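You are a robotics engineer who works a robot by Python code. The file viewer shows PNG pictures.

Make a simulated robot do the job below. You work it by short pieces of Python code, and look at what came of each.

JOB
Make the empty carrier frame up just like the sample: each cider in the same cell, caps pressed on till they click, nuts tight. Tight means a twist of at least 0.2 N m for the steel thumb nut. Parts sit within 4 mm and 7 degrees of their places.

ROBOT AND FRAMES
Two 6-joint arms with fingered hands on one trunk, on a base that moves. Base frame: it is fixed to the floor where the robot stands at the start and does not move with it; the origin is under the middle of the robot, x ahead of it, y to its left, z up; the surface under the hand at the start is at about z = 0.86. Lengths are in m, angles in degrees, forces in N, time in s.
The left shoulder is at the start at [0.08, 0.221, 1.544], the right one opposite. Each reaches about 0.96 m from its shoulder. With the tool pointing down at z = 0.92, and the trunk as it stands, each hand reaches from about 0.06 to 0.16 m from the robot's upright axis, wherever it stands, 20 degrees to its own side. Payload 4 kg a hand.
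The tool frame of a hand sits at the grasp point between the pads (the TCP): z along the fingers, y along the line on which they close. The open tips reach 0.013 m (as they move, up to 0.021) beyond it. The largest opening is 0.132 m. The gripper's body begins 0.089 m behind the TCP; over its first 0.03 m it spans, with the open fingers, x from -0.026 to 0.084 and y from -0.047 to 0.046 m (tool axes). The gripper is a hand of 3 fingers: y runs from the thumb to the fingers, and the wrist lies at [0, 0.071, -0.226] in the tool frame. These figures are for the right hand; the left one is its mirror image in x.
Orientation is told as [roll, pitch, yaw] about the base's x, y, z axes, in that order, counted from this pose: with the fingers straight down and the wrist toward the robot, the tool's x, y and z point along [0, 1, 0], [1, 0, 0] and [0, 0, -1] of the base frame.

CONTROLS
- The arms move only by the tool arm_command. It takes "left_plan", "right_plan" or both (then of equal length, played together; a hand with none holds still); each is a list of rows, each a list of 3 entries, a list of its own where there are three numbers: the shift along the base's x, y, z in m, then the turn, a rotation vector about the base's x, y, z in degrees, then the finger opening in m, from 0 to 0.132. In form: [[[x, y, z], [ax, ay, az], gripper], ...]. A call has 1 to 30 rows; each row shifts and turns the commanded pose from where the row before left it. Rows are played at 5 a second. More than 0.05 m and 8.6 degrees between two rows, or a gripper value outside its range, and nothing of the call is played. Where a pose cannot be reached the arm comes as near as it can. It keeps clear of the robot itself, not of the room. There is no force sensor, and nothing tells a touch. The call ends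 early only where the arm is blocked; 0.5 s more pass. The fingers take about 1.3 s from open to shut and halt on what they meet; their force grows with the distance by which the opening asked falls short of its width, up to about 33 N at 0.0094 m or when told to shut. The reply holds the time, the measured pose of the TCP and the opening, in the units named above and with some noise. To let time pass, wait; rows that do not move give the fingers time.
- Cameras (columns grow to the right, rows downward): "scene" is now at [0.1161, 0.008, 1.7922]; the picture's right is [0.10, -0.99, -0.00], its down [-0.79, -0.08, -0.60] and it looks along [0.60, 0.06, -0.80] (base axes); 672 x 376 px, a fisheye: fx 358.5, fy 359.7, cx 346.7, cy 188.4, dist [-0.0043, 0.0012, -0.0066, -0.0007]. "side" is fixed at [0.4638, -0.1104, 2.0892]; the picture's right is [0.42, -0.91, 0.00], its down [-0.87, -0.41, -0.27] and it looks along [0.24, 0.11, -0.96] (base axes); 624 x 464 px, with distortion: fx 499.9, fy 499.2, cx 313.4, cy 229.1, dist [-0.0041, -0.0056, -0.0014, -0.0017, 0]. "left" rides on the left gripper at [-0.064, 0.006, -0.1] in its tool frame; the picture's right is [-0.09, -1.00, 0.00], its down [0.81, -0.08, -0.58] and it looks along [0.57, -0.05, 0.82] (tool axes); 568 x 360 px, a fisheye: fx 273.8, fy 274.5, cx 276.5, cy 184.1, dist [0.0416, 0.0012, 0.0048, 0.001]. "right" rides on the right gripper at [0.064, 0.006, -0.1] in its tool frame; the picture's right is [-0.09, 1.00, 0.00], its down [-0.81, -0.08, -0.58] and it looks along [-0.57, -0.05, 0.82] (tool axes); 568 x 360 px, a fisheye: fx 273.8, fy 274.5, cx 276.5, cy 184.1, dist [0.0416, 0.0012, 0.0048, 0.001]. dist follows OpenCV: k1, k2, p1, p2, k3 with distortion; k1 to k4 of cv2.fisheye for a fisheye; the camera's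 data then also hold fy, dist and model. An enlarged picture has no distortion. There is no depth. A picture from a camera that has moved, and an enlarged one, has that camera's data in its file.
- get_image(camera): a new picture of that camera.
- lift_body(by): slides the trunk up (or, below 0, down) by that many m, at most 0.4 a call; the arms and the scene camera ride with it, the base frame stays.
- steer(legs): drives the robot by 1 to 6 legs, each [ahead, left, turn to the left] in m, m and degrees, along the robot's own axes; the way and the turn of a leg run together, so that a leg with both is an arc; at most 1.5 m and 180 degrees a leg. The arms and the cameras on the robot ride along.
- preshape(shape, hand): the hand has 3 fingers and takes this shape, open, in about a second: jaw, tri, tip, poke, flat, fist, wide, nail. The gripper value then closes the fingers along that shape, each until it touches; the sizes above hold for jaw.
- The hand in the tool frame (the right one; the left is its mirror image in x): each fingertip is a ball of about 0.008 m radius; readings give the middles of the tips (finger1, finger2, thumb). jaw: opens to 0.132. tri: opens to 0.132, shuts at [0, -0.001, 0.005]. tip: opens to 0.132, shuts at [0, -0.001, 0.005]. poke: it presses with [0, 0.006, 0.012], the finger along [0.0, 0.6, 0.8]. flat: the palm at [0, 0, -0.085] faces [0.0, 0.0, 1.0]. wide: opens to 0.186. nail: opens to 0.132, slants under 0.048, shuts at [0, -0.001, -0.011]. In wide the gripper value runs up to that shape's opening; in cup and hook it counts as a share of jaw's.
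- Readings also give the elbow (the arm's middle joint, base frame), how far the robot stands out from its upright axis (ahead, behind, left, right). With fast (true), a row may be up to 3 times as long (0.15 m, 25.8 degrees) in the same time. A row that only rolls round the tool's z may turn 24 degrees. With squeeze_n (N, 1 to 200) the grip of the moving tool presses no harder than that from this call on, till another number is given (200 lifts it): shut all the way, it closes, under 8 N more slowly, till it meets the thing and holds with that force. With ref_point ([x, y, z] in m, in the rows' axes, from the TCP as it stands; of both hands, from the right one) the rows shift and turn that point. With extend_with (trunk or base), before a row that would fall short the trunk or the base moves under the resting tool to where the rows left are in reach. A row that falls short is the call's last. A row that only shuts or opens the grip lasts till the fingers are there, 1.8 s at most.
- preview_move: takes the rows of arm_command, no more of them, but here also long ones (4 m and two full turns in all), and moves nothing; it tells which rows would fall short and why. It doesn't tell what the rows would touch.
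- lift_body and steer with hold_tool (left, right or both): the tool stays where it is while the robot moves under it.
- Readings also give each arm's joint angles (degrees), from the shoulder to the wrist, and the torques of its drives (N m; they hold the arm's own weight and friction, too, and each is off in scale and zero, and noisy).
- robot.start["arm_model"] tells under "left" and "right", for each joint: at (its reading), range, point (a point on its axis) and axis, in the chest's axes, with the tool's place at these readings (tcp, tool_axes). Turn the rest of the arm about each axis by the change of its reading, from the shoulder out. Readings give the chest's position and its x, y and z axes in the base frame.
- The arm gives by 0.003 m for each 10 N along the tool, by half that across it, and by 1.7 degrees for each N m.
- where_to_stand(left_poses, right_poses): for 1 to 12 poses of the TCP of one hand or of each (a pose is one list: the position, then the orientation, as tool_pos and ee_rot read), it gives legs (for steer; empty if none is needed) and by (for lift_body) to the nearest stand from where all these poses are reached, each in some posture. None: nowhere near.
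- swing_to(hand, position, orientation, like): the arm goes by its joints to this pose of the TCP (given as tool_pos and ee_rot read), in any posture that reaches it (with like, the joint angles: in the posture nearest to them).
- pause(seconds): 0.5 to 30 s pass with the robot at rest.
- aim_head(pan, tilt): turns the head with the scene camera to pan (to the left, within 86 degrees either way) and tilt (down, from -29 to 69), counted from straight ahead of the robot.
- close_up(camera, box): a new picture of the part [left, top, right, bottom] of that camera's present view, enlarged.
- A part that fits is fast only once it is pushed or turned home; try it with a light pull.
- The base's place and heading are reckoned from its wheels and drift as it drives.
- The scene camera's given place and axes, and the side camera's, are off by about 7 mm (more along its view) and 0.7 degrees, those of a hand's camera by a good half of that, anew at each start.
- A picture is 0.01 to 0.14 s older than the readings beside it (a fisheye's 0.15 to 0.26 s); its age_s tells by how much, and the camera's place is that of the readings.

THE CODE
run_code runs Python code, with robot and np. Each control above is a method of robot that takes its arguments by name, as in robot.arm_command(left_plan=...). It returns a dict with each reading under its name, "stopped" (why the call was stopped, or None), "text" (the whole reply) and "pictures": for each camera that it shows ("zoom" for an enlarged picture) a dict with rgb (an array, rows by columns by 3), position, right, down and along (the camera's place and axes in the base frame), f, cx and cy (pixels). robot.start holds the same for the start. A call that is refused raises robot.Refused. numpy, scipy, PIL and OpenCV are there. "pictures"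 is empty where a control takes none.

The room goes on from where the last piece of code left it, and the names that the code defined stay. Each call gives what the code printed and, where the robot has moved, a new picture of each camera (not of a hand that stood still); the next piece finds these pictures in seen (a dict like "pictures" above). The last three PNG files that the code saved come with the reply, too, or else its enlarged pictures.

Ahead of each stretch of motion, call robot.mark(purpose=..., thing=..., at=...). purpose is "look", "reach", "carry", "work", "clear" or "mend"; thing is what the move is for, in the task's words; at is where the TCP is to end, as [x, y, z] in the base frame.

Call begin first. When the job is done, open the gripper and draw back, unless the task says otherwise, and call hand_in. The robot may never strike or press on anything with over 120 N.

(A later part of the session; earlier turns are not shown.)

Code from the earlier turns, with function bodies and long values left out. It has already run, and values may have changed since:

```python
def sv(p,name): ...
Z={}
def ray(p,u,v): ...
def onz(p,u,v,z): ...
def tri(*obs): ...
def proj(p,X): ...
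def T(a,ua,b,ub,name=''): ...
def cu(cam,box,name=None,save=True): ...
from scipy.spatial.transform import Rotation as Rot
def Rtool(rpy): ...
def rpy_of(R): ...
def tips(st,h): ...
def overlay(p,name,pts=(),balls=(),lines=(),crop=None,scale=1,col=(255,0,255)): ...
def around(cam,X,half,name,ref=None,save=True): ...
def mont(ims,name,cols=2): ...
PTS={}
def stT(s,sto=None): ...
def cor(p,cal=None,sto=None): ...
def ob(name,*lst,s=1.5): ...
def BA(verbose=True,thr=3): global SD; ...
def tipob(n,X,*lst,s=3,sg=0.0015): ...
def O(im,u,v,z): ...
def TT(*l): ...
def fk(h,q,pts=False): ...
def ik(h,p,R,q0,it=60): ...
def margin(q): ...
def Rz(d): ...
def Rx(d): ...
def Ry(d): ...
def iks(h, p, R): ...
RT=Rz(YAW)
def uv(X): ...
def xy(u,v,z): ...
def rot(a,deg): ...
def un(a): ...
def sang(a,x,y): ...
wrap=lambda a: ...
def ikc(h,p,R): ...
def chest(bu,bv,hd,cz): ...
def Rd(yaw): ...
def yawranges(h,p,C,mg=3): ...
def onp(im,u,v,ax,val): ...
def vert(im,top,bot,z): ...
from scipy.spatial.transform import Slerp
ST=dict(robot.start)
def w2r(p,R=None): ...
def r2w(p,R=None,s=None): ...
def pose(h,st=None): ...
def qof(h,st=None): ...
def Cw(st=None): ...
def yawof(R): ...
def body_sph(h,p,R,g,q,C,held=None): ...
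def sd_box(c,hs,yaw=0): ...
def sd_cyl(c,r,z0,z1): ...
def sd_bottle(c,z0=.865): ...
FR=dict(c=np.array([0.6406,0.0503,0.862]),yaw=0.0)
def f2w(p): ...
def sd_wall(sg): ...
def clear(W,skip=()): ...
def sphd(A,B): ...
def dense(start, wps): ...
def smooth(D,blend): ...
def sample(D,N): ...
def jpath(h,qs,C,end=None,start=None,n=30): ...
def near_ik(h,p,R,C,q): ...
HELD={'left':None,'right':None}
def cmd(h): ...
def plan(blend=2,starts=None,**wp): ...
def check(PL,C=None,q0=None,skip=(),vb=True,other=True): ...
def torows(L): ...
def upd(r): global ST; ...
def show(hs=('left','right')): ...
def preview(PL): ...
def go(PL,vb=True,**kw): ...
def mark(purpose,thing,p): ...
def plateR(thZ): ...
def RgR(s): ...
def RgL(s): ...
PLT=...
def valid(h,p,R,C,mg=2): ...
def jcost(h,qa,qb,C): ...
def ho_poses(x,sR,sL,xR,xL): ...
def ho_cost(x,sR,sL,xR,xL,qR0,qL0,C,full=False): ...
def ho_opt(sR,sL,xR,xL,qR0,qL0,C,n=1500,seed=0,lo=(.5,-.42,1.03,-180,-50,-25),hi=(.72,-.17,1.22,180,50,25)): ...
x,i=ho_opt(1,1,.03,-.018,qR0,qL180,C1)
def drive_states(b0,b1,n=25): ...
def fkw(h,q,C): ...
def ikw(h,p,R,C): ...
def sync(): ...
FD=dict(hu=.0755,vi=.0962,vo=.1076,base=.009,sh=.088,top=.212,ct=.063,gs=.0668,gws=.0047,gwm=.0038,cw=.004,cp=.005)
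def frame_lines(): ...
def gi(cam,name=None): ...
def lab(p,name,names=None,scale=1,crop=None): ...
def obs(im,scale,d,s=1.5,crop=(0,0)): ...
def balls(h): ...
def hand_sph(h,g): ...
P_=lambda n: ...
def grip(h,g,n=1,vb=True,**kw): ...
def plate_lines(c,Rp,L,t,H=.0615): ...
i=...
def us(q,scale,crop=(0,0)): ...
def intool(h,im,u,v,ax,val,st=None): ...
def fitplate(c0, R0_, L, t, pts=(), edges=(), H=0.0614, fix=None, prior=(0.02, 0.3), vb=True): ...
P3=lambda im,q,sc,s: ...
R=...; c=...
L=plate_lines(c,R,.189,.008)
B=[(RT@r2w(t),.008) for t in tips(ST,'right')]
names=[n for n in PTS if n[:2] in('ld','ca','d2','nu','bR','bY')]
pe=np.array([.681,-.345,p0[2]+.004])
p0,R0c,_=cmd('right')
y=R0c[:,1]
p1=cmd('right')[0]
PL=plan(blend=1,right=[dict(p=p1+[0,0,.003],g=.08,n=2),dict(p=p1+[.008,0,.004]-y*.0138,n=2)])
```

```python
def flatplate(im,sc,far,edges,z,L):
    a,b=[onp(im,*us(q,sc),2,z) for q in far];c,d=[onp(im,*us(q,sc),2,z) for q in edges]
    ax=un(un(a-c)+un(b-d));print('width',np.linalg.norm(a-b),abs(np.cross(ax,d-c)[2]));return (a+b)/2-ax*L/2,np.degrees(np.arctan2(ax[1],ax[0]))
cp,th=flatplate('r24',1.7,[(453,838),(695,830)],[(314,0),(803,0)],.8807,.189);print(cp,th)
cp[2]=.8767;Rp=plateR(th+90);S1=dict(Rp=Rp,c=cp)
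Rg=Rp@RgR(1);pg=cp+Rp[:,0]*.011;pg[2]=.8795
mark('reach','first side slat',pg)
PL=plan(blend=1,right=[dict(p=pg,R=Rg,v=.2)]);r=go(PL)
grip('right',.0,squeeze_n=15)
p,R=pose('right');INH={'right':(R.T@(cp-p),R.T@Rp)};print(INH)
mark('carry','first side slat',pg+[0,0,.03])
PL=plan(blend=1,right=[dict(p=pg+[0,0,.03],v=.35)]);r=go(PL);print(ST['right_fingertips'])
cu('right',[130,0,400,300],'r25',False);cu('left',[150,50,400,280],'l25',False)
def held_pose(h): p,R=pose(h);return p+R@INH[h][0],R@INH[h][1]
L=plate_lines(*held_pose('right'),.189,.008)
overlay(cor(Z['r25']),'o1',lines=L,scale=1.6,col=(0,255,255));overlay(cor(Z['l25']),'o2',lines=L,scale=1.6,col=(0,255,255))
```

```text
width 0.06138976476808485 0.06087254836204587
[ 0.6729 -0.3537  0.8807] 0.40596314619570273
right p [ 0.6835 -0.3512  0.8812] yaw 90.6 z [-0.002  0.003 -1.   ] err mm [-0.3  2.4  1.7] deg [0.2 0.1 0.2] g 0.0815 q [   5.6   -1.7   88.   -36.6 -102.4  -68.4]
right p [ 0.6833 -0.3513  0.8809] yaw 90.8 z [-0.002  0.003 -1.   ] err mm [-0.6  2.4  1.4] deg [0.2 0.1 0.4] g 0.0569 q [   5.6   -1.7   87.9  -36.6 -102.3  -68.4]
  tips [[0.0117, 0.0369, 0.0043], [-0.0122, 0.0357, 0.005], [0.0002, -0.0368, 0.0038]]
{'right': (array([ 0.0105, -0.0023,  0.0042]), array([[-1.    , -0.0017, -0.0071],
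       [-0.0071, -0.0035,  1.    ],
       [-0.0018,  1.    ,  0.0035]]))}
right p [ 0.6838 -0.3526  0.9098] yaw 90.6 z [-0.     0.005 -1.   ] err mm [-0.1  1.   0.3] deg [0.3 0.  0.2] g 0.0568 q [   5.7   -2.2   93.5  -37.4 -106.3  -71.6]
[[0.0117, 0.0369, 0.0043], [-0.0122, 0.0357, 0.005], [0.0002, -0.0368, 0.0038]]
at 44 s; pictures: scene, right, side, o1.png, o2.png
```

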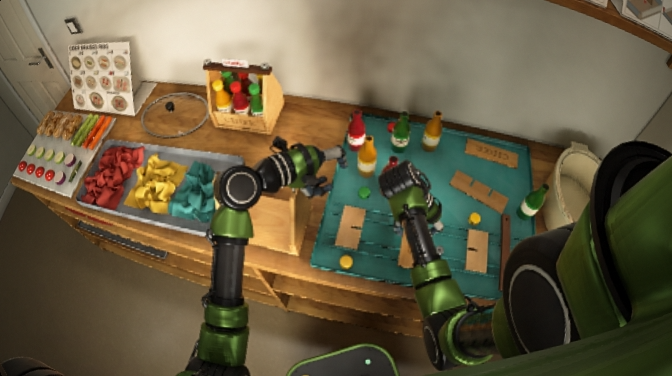

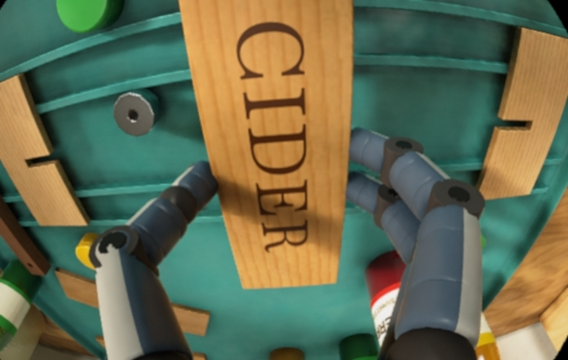

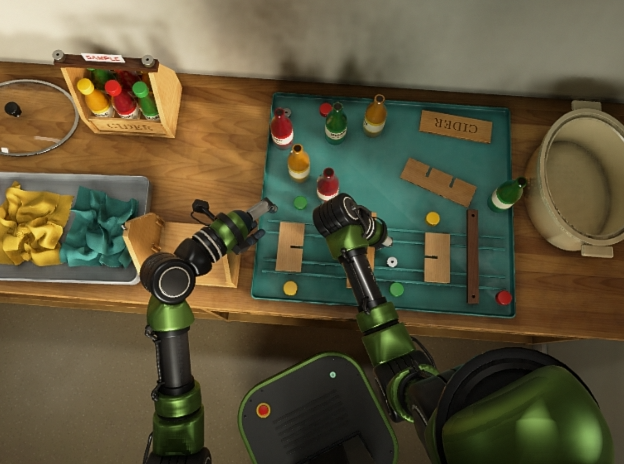

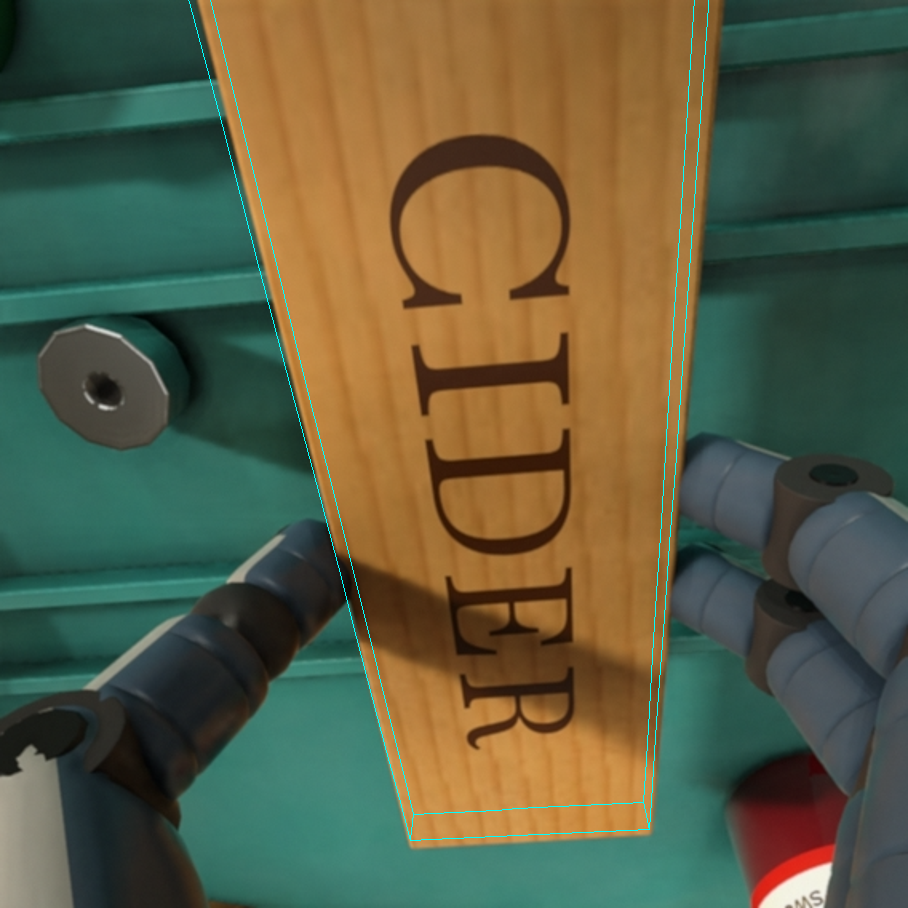

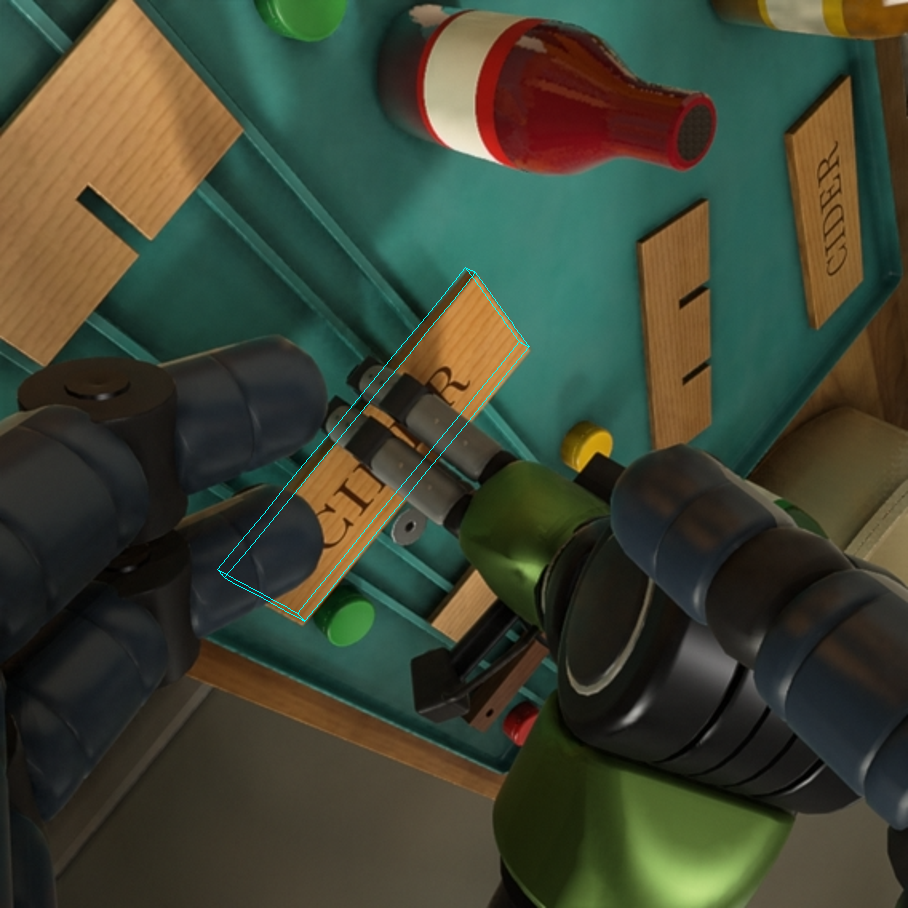

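```python
INH['right']=(np.array([.0105,-.001,.004]),RgR(1).T)
def plate_sph(c,R,L,t,H=.0614):
    S=[(x,0,z) for x in np.linspace(-L/2+t/2,L/2-t/2,int(L/.012)) for z in(-H/2+t/2,H/2-t/2)]+[(x,0,z) for x in(-L/2+t/2,L/2-t/2) for z in np.linspace(-.02,.02,5)]
    return np.c_[np.array(S)@R.T+c,np.full(len(S),t/2)]
DEP=.0135
def ho_poses(x,sR,sL,xR,xL):
    P=x[:3];Rp=Rz(x[3]-90)@Rx(x[4])@Ry(x[5])
    return (P+Rp@[xR,-.004,0],Rp@RgR(sR)),(P+Rp@[xL,0,.0307-DEP],Rp@RgL(sL)),Rp
sync();C=Cw();HELD['right']=plate_sph(*INH['right'],.189,.008)
qL180=valid('left',(.706,.013,1.02),Rd(180),C)[0];print(qL180)
x,i=ho_opt(1,1,.0105,-.038,qof('right'),(qL180+qof('left'))/2,C,lo=(.55,-.40,1.03,-180,-50,-25),hi=(.70,-.17,1.2,180,50,25));print(x.round(3),i);HO=x;HI=i
```

```text
Traceback (most recent call last):
  File "code55", line 11, in <module>
    qL180=valid('left',(.706,.013,1.02),Rd(180),C)[0];print(qL180)
          ~~~~~~~~~~~~~~~~~~~~~~~~~~~~~~~~~~~~~~~~^^^
IndexError: list index out of range
at 44 s; pictures: none, as the robot has not moved
```

```python
print('shoulders',[fkw(h,qof(h),C)[2][1][1] for h in('left','right')],C[1])
for u in(.573,.64,.706):
  for v in(.013,.051,.089):
    print(u,v,[ (t,z,ikw('left',(u,v,z),Rx(t)@Rd(180),C)[0][[3,4,5]].round().tolist()) for t in(-8,0,8) for z in(.92,1.03)])
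```

```text
shoulders [array([ 0.1257, -0.0581,  1.5418]), array([ 0.3498, -0.4386,  1.5415])] [ 0.1703 -0.2885  1.5439]
0.573 0.013 [(-8, 0.92, [19.0, -56.0, 162.0]), (-8, 1.03, [17.0, -73.0, 168.0]), (0, 0.92, [9.0, -54.0, 167.0]), (0, 1.03, [7.0, -72.0, 170.0]), (8, 0.92, [-3.0, -52.0, 172.0]), (8, 1.03, [-2.0, -70.0, 171.0])]
0.573 0.051 [(-8, 0.92, [23.0, -57.0, 156.0]), (-8, 1.03, [20.0, -74.0, 163.0]), (0, 0.92, [13.0, -54.0, 160.0]), (0, 1.03, [11.0, -72.0, 164.0]), (8, 0.92, [2.0, -52.0, 165.0]), (8, 1.03, [2.0, -70.0, 165.0])]
0.573 0.089 [(-8, 0.92, [26.0, -59.0, 151.0]), (-8, 1.03, [23.0, -76.0, 159.0]), (0, 0.92, [17.0, -55.0, 154.0]), (0, 1.03, [14.0, -73.0, 159.0]), (8, 0.92, [6.0, -52.0, 158.0]), (8, 1.03, [5.0, -70.0, 160.0])]
0.64 0.013 [(-8, 0.92, [18.0, -53.0, 164.0]), (-8, 1.03, [15.0, -70.0, 170.0]), (0, 0.92, [8.0, -51.0, 168.0]), (0, 1.03, [6.0, -69.0, 171.0]), (8, 0.92, [-4.0, -50.0, 173.0]), (8, 1.03, [-3.0, -68.0, 172.0])]
0.64 0.051 [(-8, 0.92, [22.0, -54.0, 158.0]), (-8, 1.03, [18.0, -71.0, 165.0]), (0, 0.92, [11.0, -52.0, 162.0]), (0, 1.03, [9.0, -69.0, 166.0]), (8, 0.92, [1.0, -49.0, 167.0]), (8, 1.03, [0.0, -68.0, 167.0])]
0.64 0.089 [(-8, 0.92, [25.0, -55.0, 153.0]), (-8, 1.03, [21.0, -72.0, 161.0]), (0, 0.92, [15.0, -52.0, 156.0]), (0, 1.03, [13.0, -70.0, 161.0]), (8, 0.92, [5.0, -49.0, 161.0]), (8, 1.03, [4.0, -67.0, 162.0])]
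0.706 0.013 [(-8, 0.92, [18.0, -48.0, 164.0]), (-8, 1.03, [15.0, -66.0, 170.0]), (0, 0.92, [7.0, -46.0, 169.0]), (0, 1.03, [6.0, -65.0, 172.0]), (8, 0.92, [-4.0, -45.0, 175.0]), (8, 1.03, [-4.0, -64.0, 173.0])]
0.706 0.051 [(-8, 0.92, [22.0, -48.0, 158.0]), (-8, 1.03, [17.0, -66.0, 166.0]), (0, 0.92, [11.0, -46.0, 163.0]), (0, 1.03, [9.0, -65.0, 167.0]), (8, 0.92, [-1.0, -45.0, 169.0]), (8, 1.03, [-0.0, -63.0, 169.0])]
0.706 0.089 [(-8, 0.92, [25.0, -48.0, 153.0]), (-8, 1.03, [20.0, -66.0, 161.0]), (0, 0.92, [14.0, -46.0, 158.0]), (0, 1.03, [11.0, -65.0, 163.0]), (8, 0.92, [3.0, -44.0, 163.0]), (8, 1.03, [3.0, -63.0, 164.0])]
at 44 s; pictures: none, as the robot has not moved
```

```python
LEAN=8.
def ho_poses(x,sR,sL,xR,xL):
    P=x[:3];Rp=Rz(x[3]-90)@Rx(x[4])@Ry(x[5])
    return (P+Rp@[xR,-.004,0],Rp@RgR(sR)),(P+Rp@[xL,0,.0307-DEP],Rp@Ry(LEAN)@RgL(sL)),Rp
qL180=valid('left',(.706,.013,1.02),Rx(-8)@Rd(175),C)[0];print(qL180)
x,i=ho_opt(1,1,.0105,-.040,qof('right'),(qL180+qof('left'))/2,C,lo=(.55,-.40,1.03,-180,-50,-25),hi=(.70,-.17,1.2,180,50,25));print(x.round(3),i);HO=x;HI=i
(pR,RR),(pL,RL),Rp=ho_poses(x,1,1,.0105,-.040)
def jto(h,p,R,qhint,C,q0=None,start=None,via=()):
    q1=near_ik(h,p,R,C,np.array(qhint,float));q0=qof(h) if q0 is None else q0
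    return jpath(h,[q0,*via,q1],C,start=start or cmd(h)[:2],end=(p,R))
pre=pL-RL[:,2]*.05
PL=plan(right=[dict(path=jto('right',pR,RR,i['qR'],C))],left=[dict(path=jto('left',pre,RL,i['qL'],C),g=.036)]);o=check(PL);preview(PL)
A=body_sph('right',pR,RR,.057,i['qR'],C)
for g in(.036,.008): print(g,sphd(A,body_sph('left',pL,RL,g,i['qL'],C)),sphd(body_sph('right',pR,RR,.08,i['qR'],C),body_sph('left',pL,RL,g,i['qL'],C)))
print(pR,RR,pL,RL)
```

```text
[-18.6933  22.392   79.2788  18.8922 -64.7145 163.557 ]
[  0.579  -0.17    1.03  120.4   -38.039  -2.403] {'c': np.float64(17.4), 'cR': np.float64(7.6), 'cL': np.float64(5.1), 'd': 0.047, 'e': 0.051, 'qR': array([   3.9164,   -5.3555,  112.1186,   12.4874, -105.704 ,  -91.7666]), 'qL': array([-21.491 ,  -6.7195, 104.7024,  75.589 , -75.4264, 106.1933])}
left rows 10 margin (33.0, 10.0, 'j4') clear (0.0499, 'wallR', 12, 2.5) maxstep 4 q [-16.  -7. 112.  76. -82. 111.]
right rows 10 margin (8.5, 0.5, 'j4') clear (0.0325, 'table', 7, 0.0) maxstep 6 q [   4.   -5.  112.   12. -106.  -92.]
arm-arm [ 0.0261 23.      3.     10.    ]
every row is in reach
left fingertips at the last pose, as now bent (base frame): [[0.541, 0.06, 1.06], [0.524, 0.042, 1.061], [0.566, 0.023, 1.096]]
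right fingertips at the last pose, as now bent (base frame): [[0.58, 0.054, 1.059], [0.595, 0.073, 1.059], [0.625, 0.037, 1.002]]
0.036 (0.009509628556937435, 3, 19) (0.008792636218308671, 3, 18)
0.008 (0.008552073902186598, 3, 19) (0.008872160255299912, 3, 18)
[ 0.5896 -0.1672  1.0328] [[-0.8487 -0.3477 -0.3985]
 [-0.5279  0.5098  0.6793]
 [-0.033   0.7869 -0.6162]] [ 0.5392 -0.1823  1.0422] [[-0.8888 -0.3985  0.2262]
 [-0.4518  0.6793 -0.5783]
 [ 0.0768 -0.6162 -0.7838]]
at 44 s; pictures: scene, side
```

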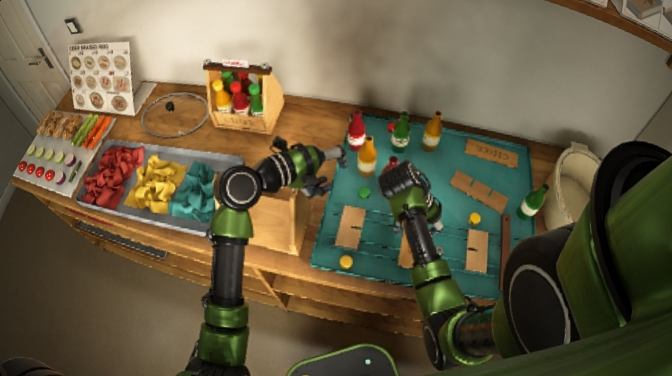

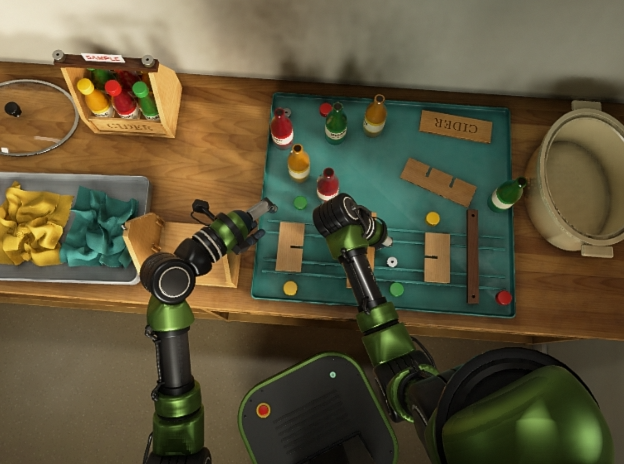

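```python
x=HO.copy();x[0]=.635;x[1]=-.185;x[2]=1.035
i=ho_cost(x,1,1,.0105,-.040,qof('right'),(qL180+qof('left'))/2,C,True);print(i);HO=x
(pR,RR),(pL,RL),Rp=ho_poses(x,1,1,.0105,-.040);pre=pL-RL[:,2]*.05
PL=plan(right=[dict(path=jto('right',pR,RR,i['qR'],C))],left=[dict(path=jto('left',pre,RL,i['qL'],C),g=.036)]);o=check(PL)
assert o['aa'][0]>.015 and o['left']['cl'][0]>.02 and o['right']['cl'][0]>.02 and o['right']['mg'][0]>2
mark('carry','first side slat',pR);r=go(PL);print(ST['right_fingertips'])
L=plate_lines(*held_pose('right'),.189,.008)
gi('left','l26');overlay(cor(Z['l26']),'o1',lines=L,scale=1.8,col=(0,255,255))
around('scene',RT@held_pose('right')[0],55,'c26',save=False);overlay(cor(Z['c26']),'o2',lines=L,scale=1.3,col=(0,255,255))
```

```text
1000.0
Traceback (most recent call last):
  File "code58", line 5, in <module>
    PL=plan(right=[dict(path=jto('right',pR,RR,i['qR'],C))],left=[dict(path=jto('left',pre,RL,i['qL'],C),g=.036)]);o=check(PL)
                                               ~^^^^^^
TypeError: 'float' object is not subscriptable
at 44 s; pictures: none, as the robot has not moved
```

```python
x,i=ho_opt(1,1,.0105,-.040,qof('right'),(qL180+qof('left'))/2,C,lo=(.63,-.40,1.03,-180,-50,-25),hi=(.70,-.18,1.2,180,50,25));print(x.round(3),i);HO=x;HI=i
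(pR,RR),(pL,RL),Rp=ho_poses(x,1,1,.0105,-.040);pre=pL-RL[:,2]*.05
PL=plan(right=[dict(path=jto('right',pR,RR,i['qR'],C))],left=[dict(path=jto('left',pre,RL,i['qL'],C),g=.036)]);o=check(PL)
assert o['aa'][0]>.015 and o['left']['cl'][0]>.02 and o['right']['cl'][0]>.02 and o['right']['mg'][0]>2
mark('carry','first side slat',pR);r=go(PL);print(ST['right_fingertips'])
L=plate_lines(*held_pose('right'),.189,.008)
gi('left','l26');overlay(cor(Z['l26']),'o1',lines=L,scale=1.8,col=(0,255,255))
around('scene',RT@held_pose('right')[0],55,'c26',ref=cor(gi('scene')),save=False);overlay(cor(Z['c26']),'o2',lines=L,scale=1.3,col=(0,255,255))
```

```text
[  0.676  -0.201   1.03  121.664 -38.671  -2.38 ] {'c': np.float64(17.4), 'cR': np.float64(7.7), 'cL': np.float64(5.0), 'd': 0.047, 'e': 0.049, 'qR': array([  13.2125,    6.8211,   98.6349,   11.8156, -106.5246, -102.5574]), 'qL': array([-27.7113,   6.7944,  89.2851,  75.3158, -67.6403, 105.983 ])}
left rows 10 margin (35.3, 0.5, 'j2') clear (0.0479, 'wallR', 11, 4.5) maxstep 3 q [-24.   6.  97.  74. -73. 112.]
right rows 10 margin (8.5, 0.5, 'j4') clear (0.0255, 'bR1', 62, 5.0) maxstep 6 q [  13.    7.   99.   12. -107. -103.]
arm-arm [ 0.0261 23.      3.     10.    ]
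right p [ 0.6869 -0.1954  1.0344] yaw 125.2 z [-0.412  0.665 -0.623] err mm [0.8 2.2 1.6] deg [ 0.   0.2 -0. ] g 0.0568 q [  13.     6.7   99.    12.  -106.6 -102.2]
left p [ 0.6224 -0.1851  1.081 ] yaw 121.8 z [ 0.245 -0.577 -0.779] err mm [-1.4 -0.4  0. ] deg [0.2 0.  0.2] g 0.0354 q [-23.7   5.6  97.2  73.8 -73.2 111.7]
[[0.0117, 0.0369, 0.0043], [-0.0122, 0.0357, 0.005], [0.0002, -0.0368, 0.0038]]
at 46 s; pictures: scene, right, left, side, o1.png, o2.png
```

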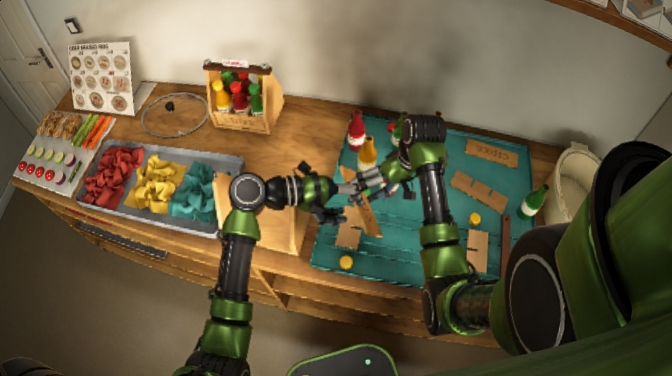

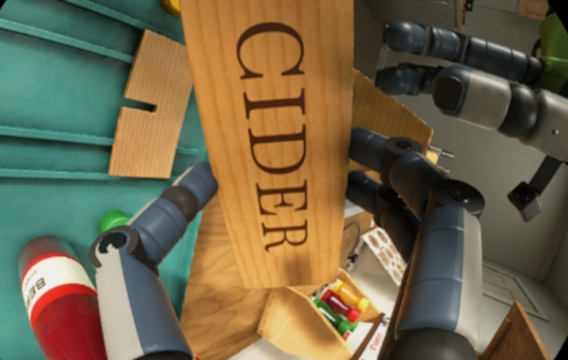

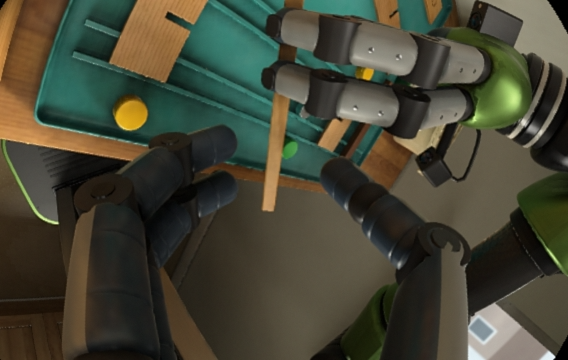

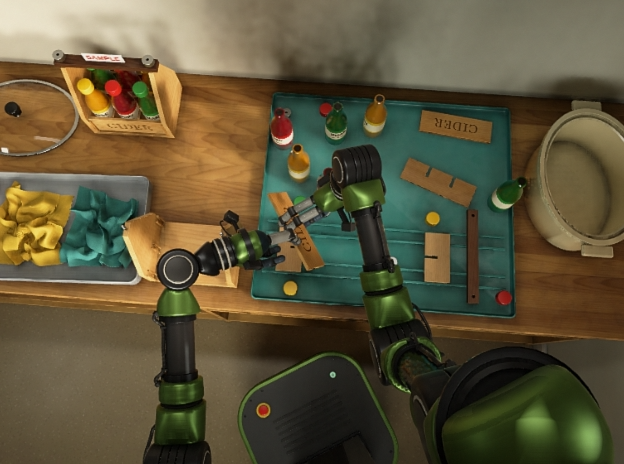

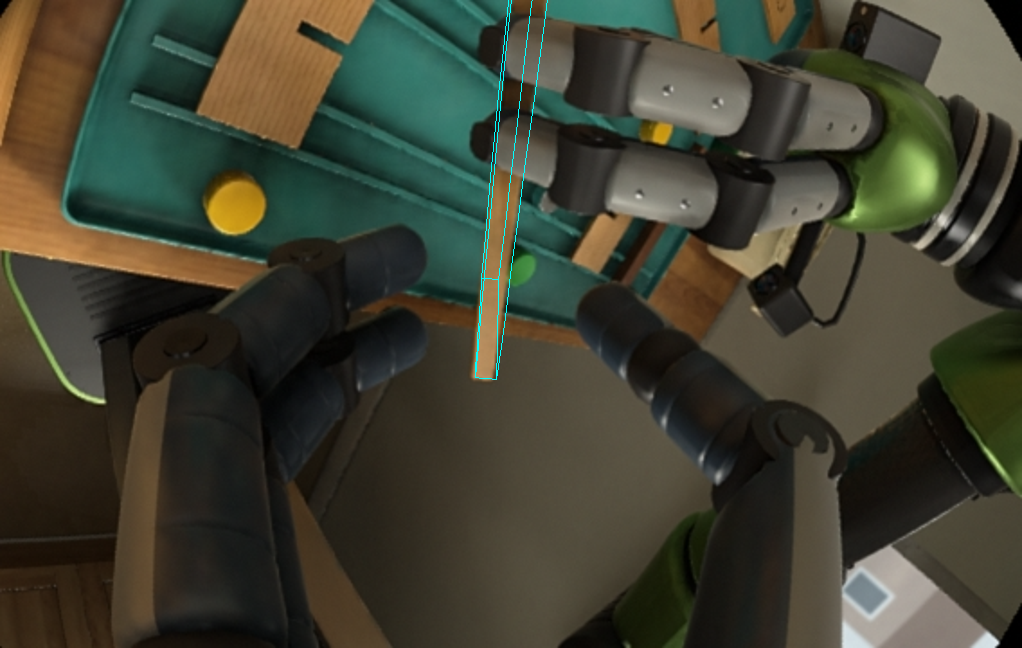

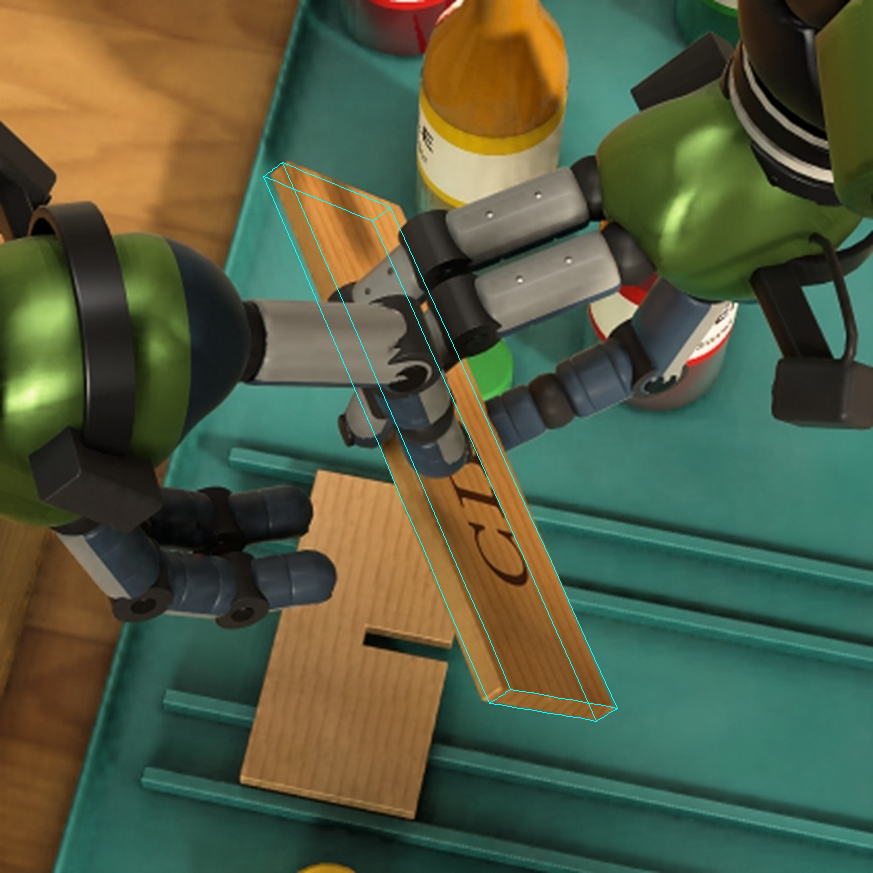

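```python
def aim(h,p,R=None):
    pm,Rm=pose(h);pc,Rc,_=cmd(h);d=dict(p=np.array(p)-(pm-pc))
    if R is not None: d['R']=Rc@Rm.T@R
    return d
cp,Rp=held_pose('right');cp=cp+Rp[:,1]*.0006
pL=cp+Rp@[-.040,0,.0307-DEP];RL=Rp@Ry(LEAN)@RgL(1)
PL=plan(blend=1.5,left=[dict(**aim('left',pL,RL),v=.45)]);o=check(PL)
mark('reach','first side slat',pL);r=go(PL)
grip('left',0.,squeeze_n=15);show(['right'])
```

```text
left rows 4 margin (42.1, 0.5, 'j4') clear (0.0447, 'wallR', 29, 2.0) maxstep 3 q [-27.   7.  89.  76. -68. 106.]
arm-arm [ 0.009 20.     3.     4.   ]
left p [ 0.6393 -0.2106  1.041 ] yaw 121.2 z [ 0.232 -0.582 -0.78 ] err mm [ 1.   0.7 -1.7] deg [ 0.3  0.1 -0.4] g 0.0354 q [-27.2   7.6  88.3  75.3 -68.6 105.6]
left p [ 0.6394 -0.2108  1.0408] yaw 121.3 z [ 0.233 -0.581 -0.78 ] err mm [ 1.1  0.6 -1.9] deg [ 0.3  0.1 -0.3] g 0.004 q [-27.3   7.6  88.2  75.3 -68.6 105.6]
  tips [[-0.0122, 0.0102, 0.0052], [0.0115, 0.0105, 0.0051], [-0.0005, -0.0103, 0.0042]]
right p [ 0.6869 -0.1952  1.0341] yaw 125.1 z [-0.41   0.666 -0.623] err mm [0.8 2.4 1.3] deg [ 0.   0.2 -0.1] g 0.0568 q [  13.     6.7   99.    12.  -106.5 -102.1]
at 49 s; pictures: scene, left, side
```

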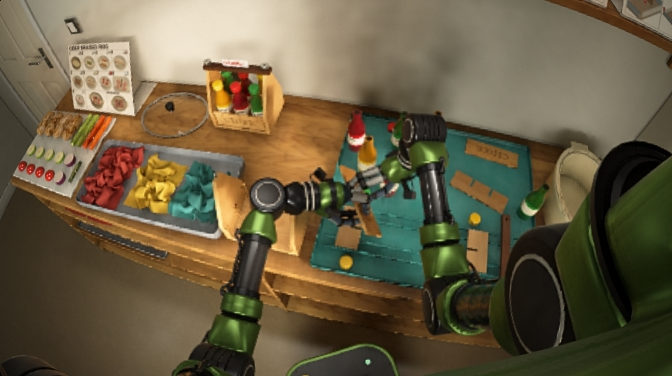

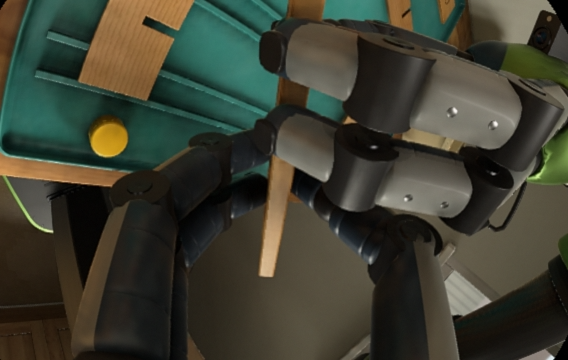

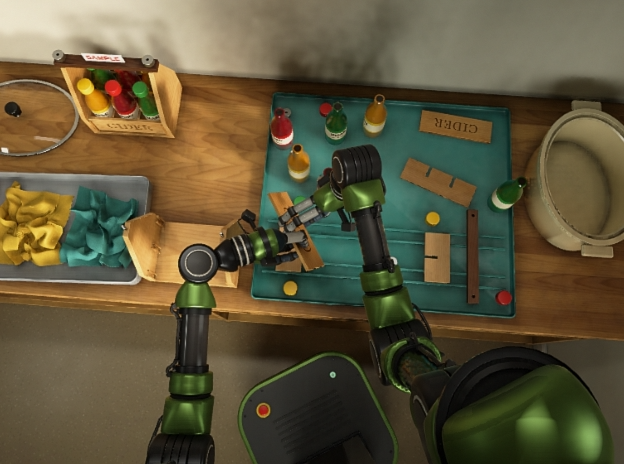

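```python
cp,Rp=held_pose('right');cp=cp+Rp[:,1]*.0006
p,R=pose('left');INH['left']=(R.T@(cp-p),R.T@Rp);print(INH['left'])
HELD['left']=plate_sph(*INH['left'],.189,.008);HELD['right']=None
pc,Rc,_=cmd('right')
mark('clear','first side slat',pc-Rc[:,2]*.035)
PL=plan(blend=1,right=[dict(g=.08,n=2),dict(p=pc-Rc[:,2]*.035,v=.6)]);o=check(PL);r=go(PL,squeeze_n=200);show(['left']);print(ST['left_fingertips'])
def tool_for(h,c,Rp):
    R=Rp@INH[h][1].T;return np.array(c)-R@INH[h][0],R
def slot_pose(u,back,zb):
    Rp=Rz(FR['yaw'])@(Rz(90) if back else Rz(-90));return f2w([u,0,0])*[1,1,0]+[0,0,zb+.0307],Rp
cT,RpT=slot_pose(FD['gs'],True,.942);pT,RTl=tool_for('left',cT,RpT);print(pT,RTl)
ld=[P_('ld_%d'%k) for k in range(4)];cl=np.mean(ld,0)-[0,0,.003];zz=(ld[1]+ld[2]-ld[0]-ld[3]);xx=(ld[2]+ld[3]-ld[0]-ld[1]);thl=np.degrees(np.arctan2(xx[1],xx[0]))+90;print(cl,thl)
PLT['long'].update(c=cl,th=thl);Rpl=plateR(thl);Rgl=Rpl@RgR(-1);pgl=cl+Rpl[:,0]*-.044;pgl[2]=.8765
C=Cw();sync();qh=valid('right',pgl+[0,0,.06],Rgl,C);print(qh,valid('right',pgl,Rgl,C))
Rl0=cmd('left')[1];sl=Slerp([0,1],Rot.from_matrix([Rl0,RTl]))
wl=[dict(p=[.675,-.165,1.09],R=sl(.35).as_matrix()),dict(p=[.725,-.06,1.09],R=sl(.75).as_matrix()),dict(p=pT+[.006,0,.045],R=Rz(-2)@RTl),dict(p=pT,R=RTl,v=.45)]
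wr=[dict(path=jto('right',pgl+[0,0,.06],Rgl,qh[0],C,via=[(qof('right')+qh[0])/2+[0,5,6,0,0,0]]),g=.074)]
PL=plan(left=wl,right=wr);o=check(PL);print([p[0].round(3).tolist() for p in PL['right'][::2]])
```

```text
(array([-0.0394, -0.0002,  0.0098]), array([[-0.9896,  0.0044,  0.1438],
       [ 0.0048,  1.    ,  0.0024],
       [-0.1438,  0.0031, -0.9896]]))
right rows 5 margin (4.4, 5.0, 'j4') clear (0.054, 'bR1', 18, 5.0) maxstep 2 q [  17.    8.  100.   12. -111. -105.]
arm-arm [-0.0087 50.     23.      1.5   ]
right p [ 0.7005 -0.22    1.0558] yaw 125.1 z [-0.41   0.666 -0.623] err mm [-0.   0.9  1.1] deg [ 0.   0.2 -0.1] g 0.0777 q [  16.7    8.5  100.4   12.1 -110.4 -105. ]
left p [ 0.6395 -0.2107  1.0408] yaw 121.3 z [ 0.233 -0.581 -0.78 ] err mm [ 1.2  0.6 -1.9] deg [ 0.3  0.1 -0.3] g 0.0044 q [-27.2   7.6  88.2  75.3 -68.6 105.6]
[[-0.0122, 0.0102, 0.0052], [0.0115, 0.0105, 0.0051], [-0.0006, -0.0103, 0.0022]]
[0.7061 0.0133 0.988 ] [[-0.0053 -1.     -0.0032]
 [-0.9896  0.0057 -0.1438]
 [ 0.1438  0.0024 -0.9896]]
[ 0.8762 -0.5453  0.8677] -21.260447326881447
[array([  35.4444,   15.0816,   76.5791,  -13.2235,  -53.6193, -159.3202])] [array([  35.4403,   16.9595,   63.7581,  -15.6651,  -43.019 , -155.6645])]
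left rows 13 margin (4.6, 11.5, 'j5') clear (0.0015, 'wallL', 62, 13.0) maxstep 11 q [-19.  22.  75.  16. -59. 167.]
right rows 13 margin (5.2, 0.5, 'j4') clear (0.0008, 'bR1', 23, 3.5) maxstep 6 q [  35.   15.   77.  -13.  -54. -159.]
arm-arm [ 0.0073 19.      5.      0.5   ]
[[0.7, -0.221, 1.055], [0.73, -0.234, 1.053], [0.795, -0.27, 1.053], [0.855, -0.316, 1.057], [0.886, -0.375, 1.027], [0.893, -0.44, 0.979], [0.893, -0.496, 0.942]]
at 51 s; pictures: scene, right, side
```

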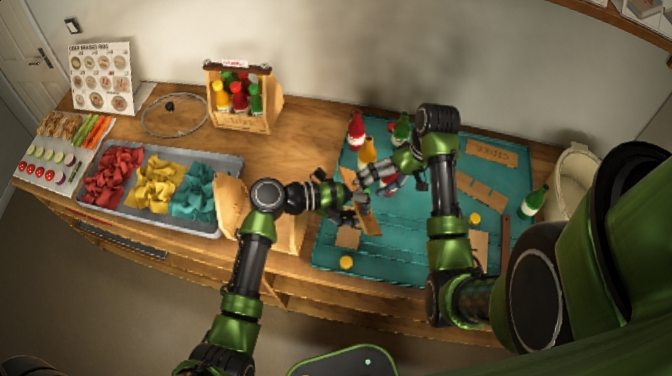

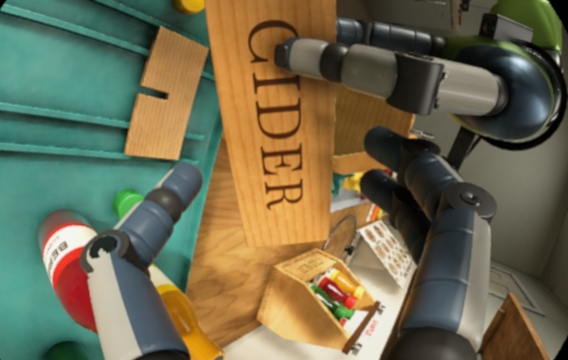

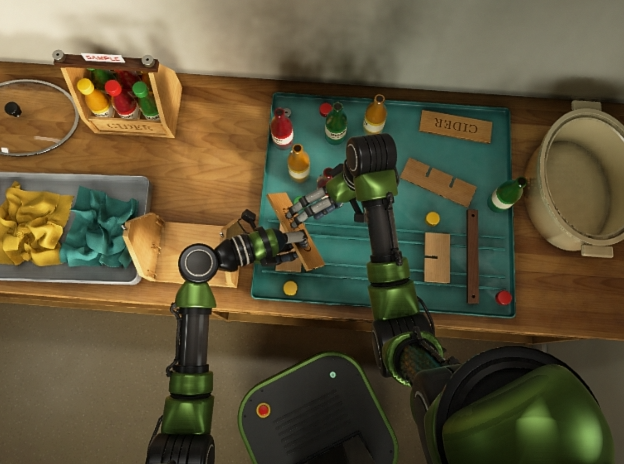

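```python
L=plate_lines(*held_pose('left'),.189,.008)
cu('right',[180,0,380,270],'r27',False);overlay(cor(Z['r27']),'o1',lines=L,scale=1.6,col=(0,255,255))
around('scene',RT@held_pose('left')[0],45,'c27',ref=cor(gi('scene')),save=False);overlay(cor(Z['c27']),'o2',lines=L,scale=1.4,col=(0,255,255))
cu('left',[200,0,360,300],'l27',False);overlay(cor(Z['l27']),'o3',lines=L,scale=1.6,col=(0,255,255))
cT,RpT=slot_pose(FD['gs'],True,.983);pT,RTl=tool_for('left',cT,RpT)
wl=[dict(p=[.672,-.17,1.09],R=sl(.35).as_matrix()),dict(p=[.72,-.065,1.10],R=sl(.75).as_matrix()),dict(p=pT+[.008,0,.025],R=Rz(-3)@RTl),dict(p=pT,R=RTl,v=.45)]
Rr0=cmd('right')[1];sr=Slerp([0,1],Rot.from_matrix([Rr0,Rgl]))
wr=[dict(p=[.735,-.29,1.09],R=sr(.3).as_matrix()),dict(p=[.84,-.45,1.04],R=sr(.8).as_matrix()),dict(p=pgl+[0,0,.06],R=Rgl,g=.074)]
PL=plan(left=wl,right=wr);o=check(PL)
```

```text
left rows 12 margin (2.6, 12.0, 'j5') clear (0.008, 'wallR', 34, 12.0) maxstep 11 q [-19.  22.  81.  15. -66. 169.]
right rows 12 margin (2.7, 2.5, 'j4') clear (0.0486, 'bR1', 19, 1.5) maxstep 10 q [  35.   15.   77.  -13.  -54. -159.]
arm-arm [ 0.001 19.     6.     1.5  ]
at 51 s; pictures: o1.png, o2.png, o3.png
```

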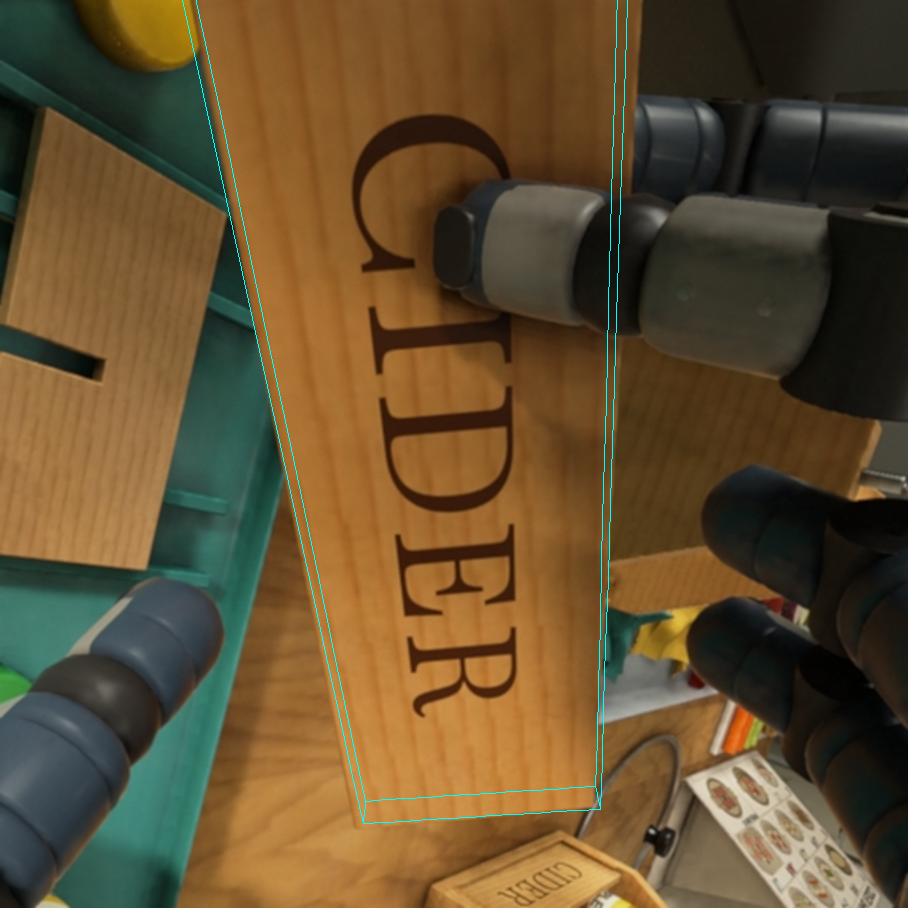

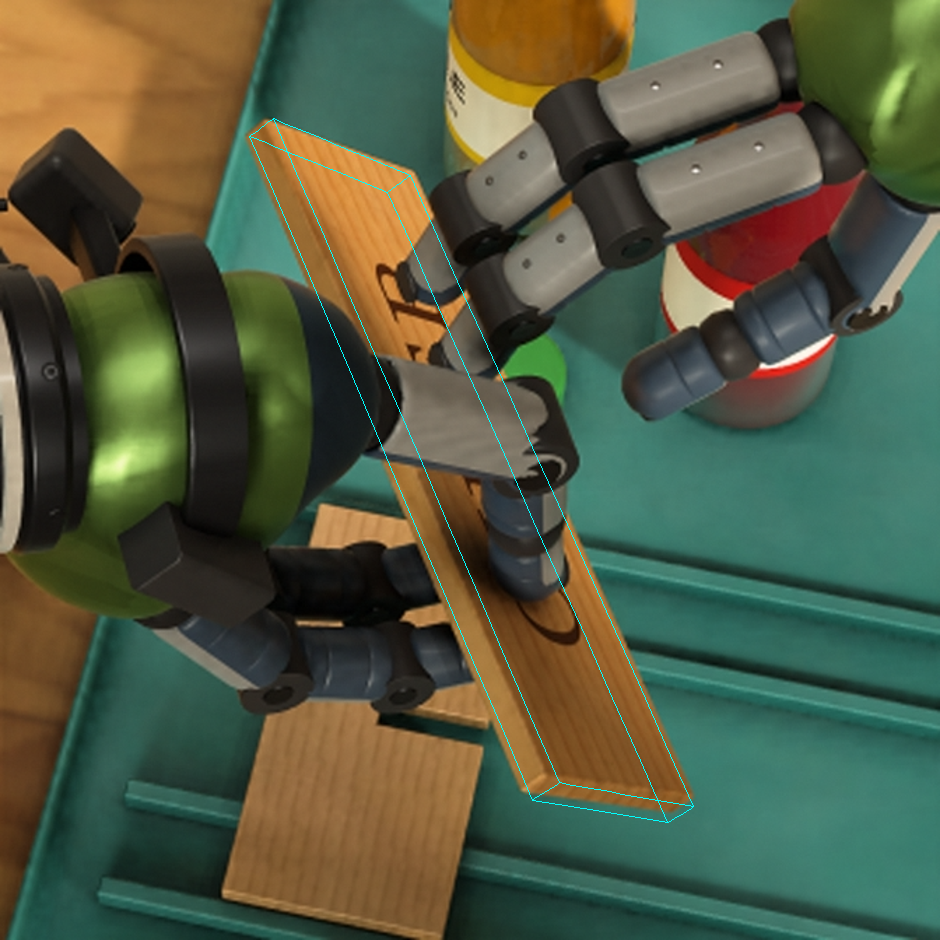

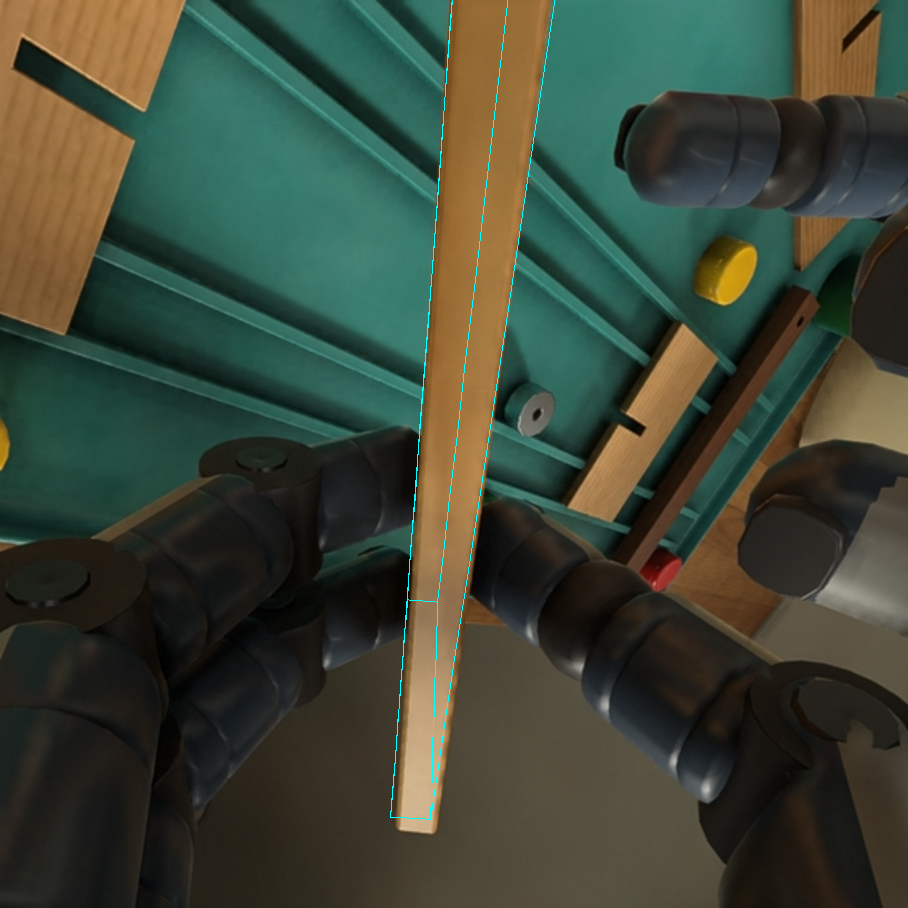

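```python
def PP(im,sc,l): return [(im,*us(q,sc),s) for q,s in l]
c,R=fitplate(*held_pose('left'),.189,.008,
 pts=PP('r27',1.6,[((356,828),(1,-1,-1)),((597,808),(1,-1,1))])+PP('c27',1.4,[((248,135),(1,1,1)),((270,119),(1,-1,1)),((414,172),(1,-1,-1)),((523,790),(-1,1,1)),((550,772),(-1,-1,1)),((692,803),(-1,-1,-1))])+PP('l27',1.6,[((397,831),(-1,1,1)),((436,834),(-1,-1,1))]),
 edges=PP('r27',1.6,[((196,0),(None,-1,-1)),((290,510),(None,-1,-1)),((637,0),(None,-1,1)),((609,560),(None,-1,1))])+PP('l27',1.6,[((450,0),(None,1,1)),((420,430),(None,1,1)),((554,0),(None,-1,1)),((490,430),(None,-1,1))]))
p,Rt=pose('left');old=INH['left'];INH['left']=(Rt.T@(c-p),Rt.T@R);print(INH['left'],np.degrees(Rot.from_matrix(old[1].T@INH['left'][1]).as_rotvec()))
HELD['left']=plate_sph(*INH['left'],.189,.008)
cT,RpT=slot_pose(FD['gs'],True,.983);pT,RTl=tool_for('left',cT,RpT);print(pT)
Rl0=cmd('left')[1];sl=Slerp([0,1],Rot.from_matrix([Rl0,RTl]));pl0=cmd('left')[0]
wl=[dict(p=pl0+[-.004,.012,.004],n=1.5),dict(p=[.665,-.16,1.09],R=sl(.35).as_matrix()),dict(p=[.72,-.065,1.10],R=sl(.75).as_matrix()),dict(p=pT+[.008,0,.025],R=Rz(-3)@RTl),dict(p=pT,R=RTl,v=.45)]
pr0=cmd('right')[0]
wr=[dict(p=pr0+[.015,-.035,.012],R=sr(.12).as_matrix()),dict(p=[.745,-.31,1.085],R=sr(.35).as_matrix()),dict(p=[.84,-.45,1.04],R=sr(.8).as_matrix()),dict(p=pgl+[0,0,.06],R=Rgl,g=.074)]
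PL=plan(left=wl,right=wr);o=check(PL);preview(PL)
```

```text
res mm [ 0.4  0.2  0.5 -0.4 -0.2 -1.  -0.2  0.1 -0.1 -0.2 -0.5 -0.2 -0.3  0.7 -0.1 -0.5  0.1 -0.2 -0.5  0.2 -0.2 -0.4 -0.8 -0.2  0.8 -0.6  0.   0.6 -0.5
  0.2 -0.4 -1.3 -1.2 -0.2 -0.2 -0.1 -0.3 -0. ] sd [0.12 0.12 0.12 0.22 0.07 0.07]
(array([-0.0402, -0.0009,  0.0089]), array([[-0.9927,  0.0101,  0.1203],
       [ 0.0136,  0.9995,  0.0285],
       [-0.12  ,  0.03  , -0.9923]])) [-1.484   1.37    0.5228]
[0.7055 0.012  1.0274]
left rows 14 margin (2.5, 14.0, 'j5') clear (0.008, 'wallR', 34, 14.0) maxstep 10 q [-20.  23.  80.  14. -67. 170.]
right rows 14 margin (3.3, 2.5, 'j4') clear (0.0495, 'bR1', 19, 2.0) maxstep 8 q [  35.   15.   77.  -13.  -54. -159.]
arm-arm [ 0.0072 19.      6.      1.    ]
every row is in reach
left fingertips at the last pose, as now bent (base frame): [[0.643, 0.263, 1.021], [0.651, 0.241, 1.024], [0.666, 0.259, 1.024]]
right fingertips at the last pose, as now bent (base frame): [[0.961, -0.176, 0.932], [0.963, -0.152, 0.932], [1.058, -0.166, 0.933]]
at 51 s; pictures: scene, side
```

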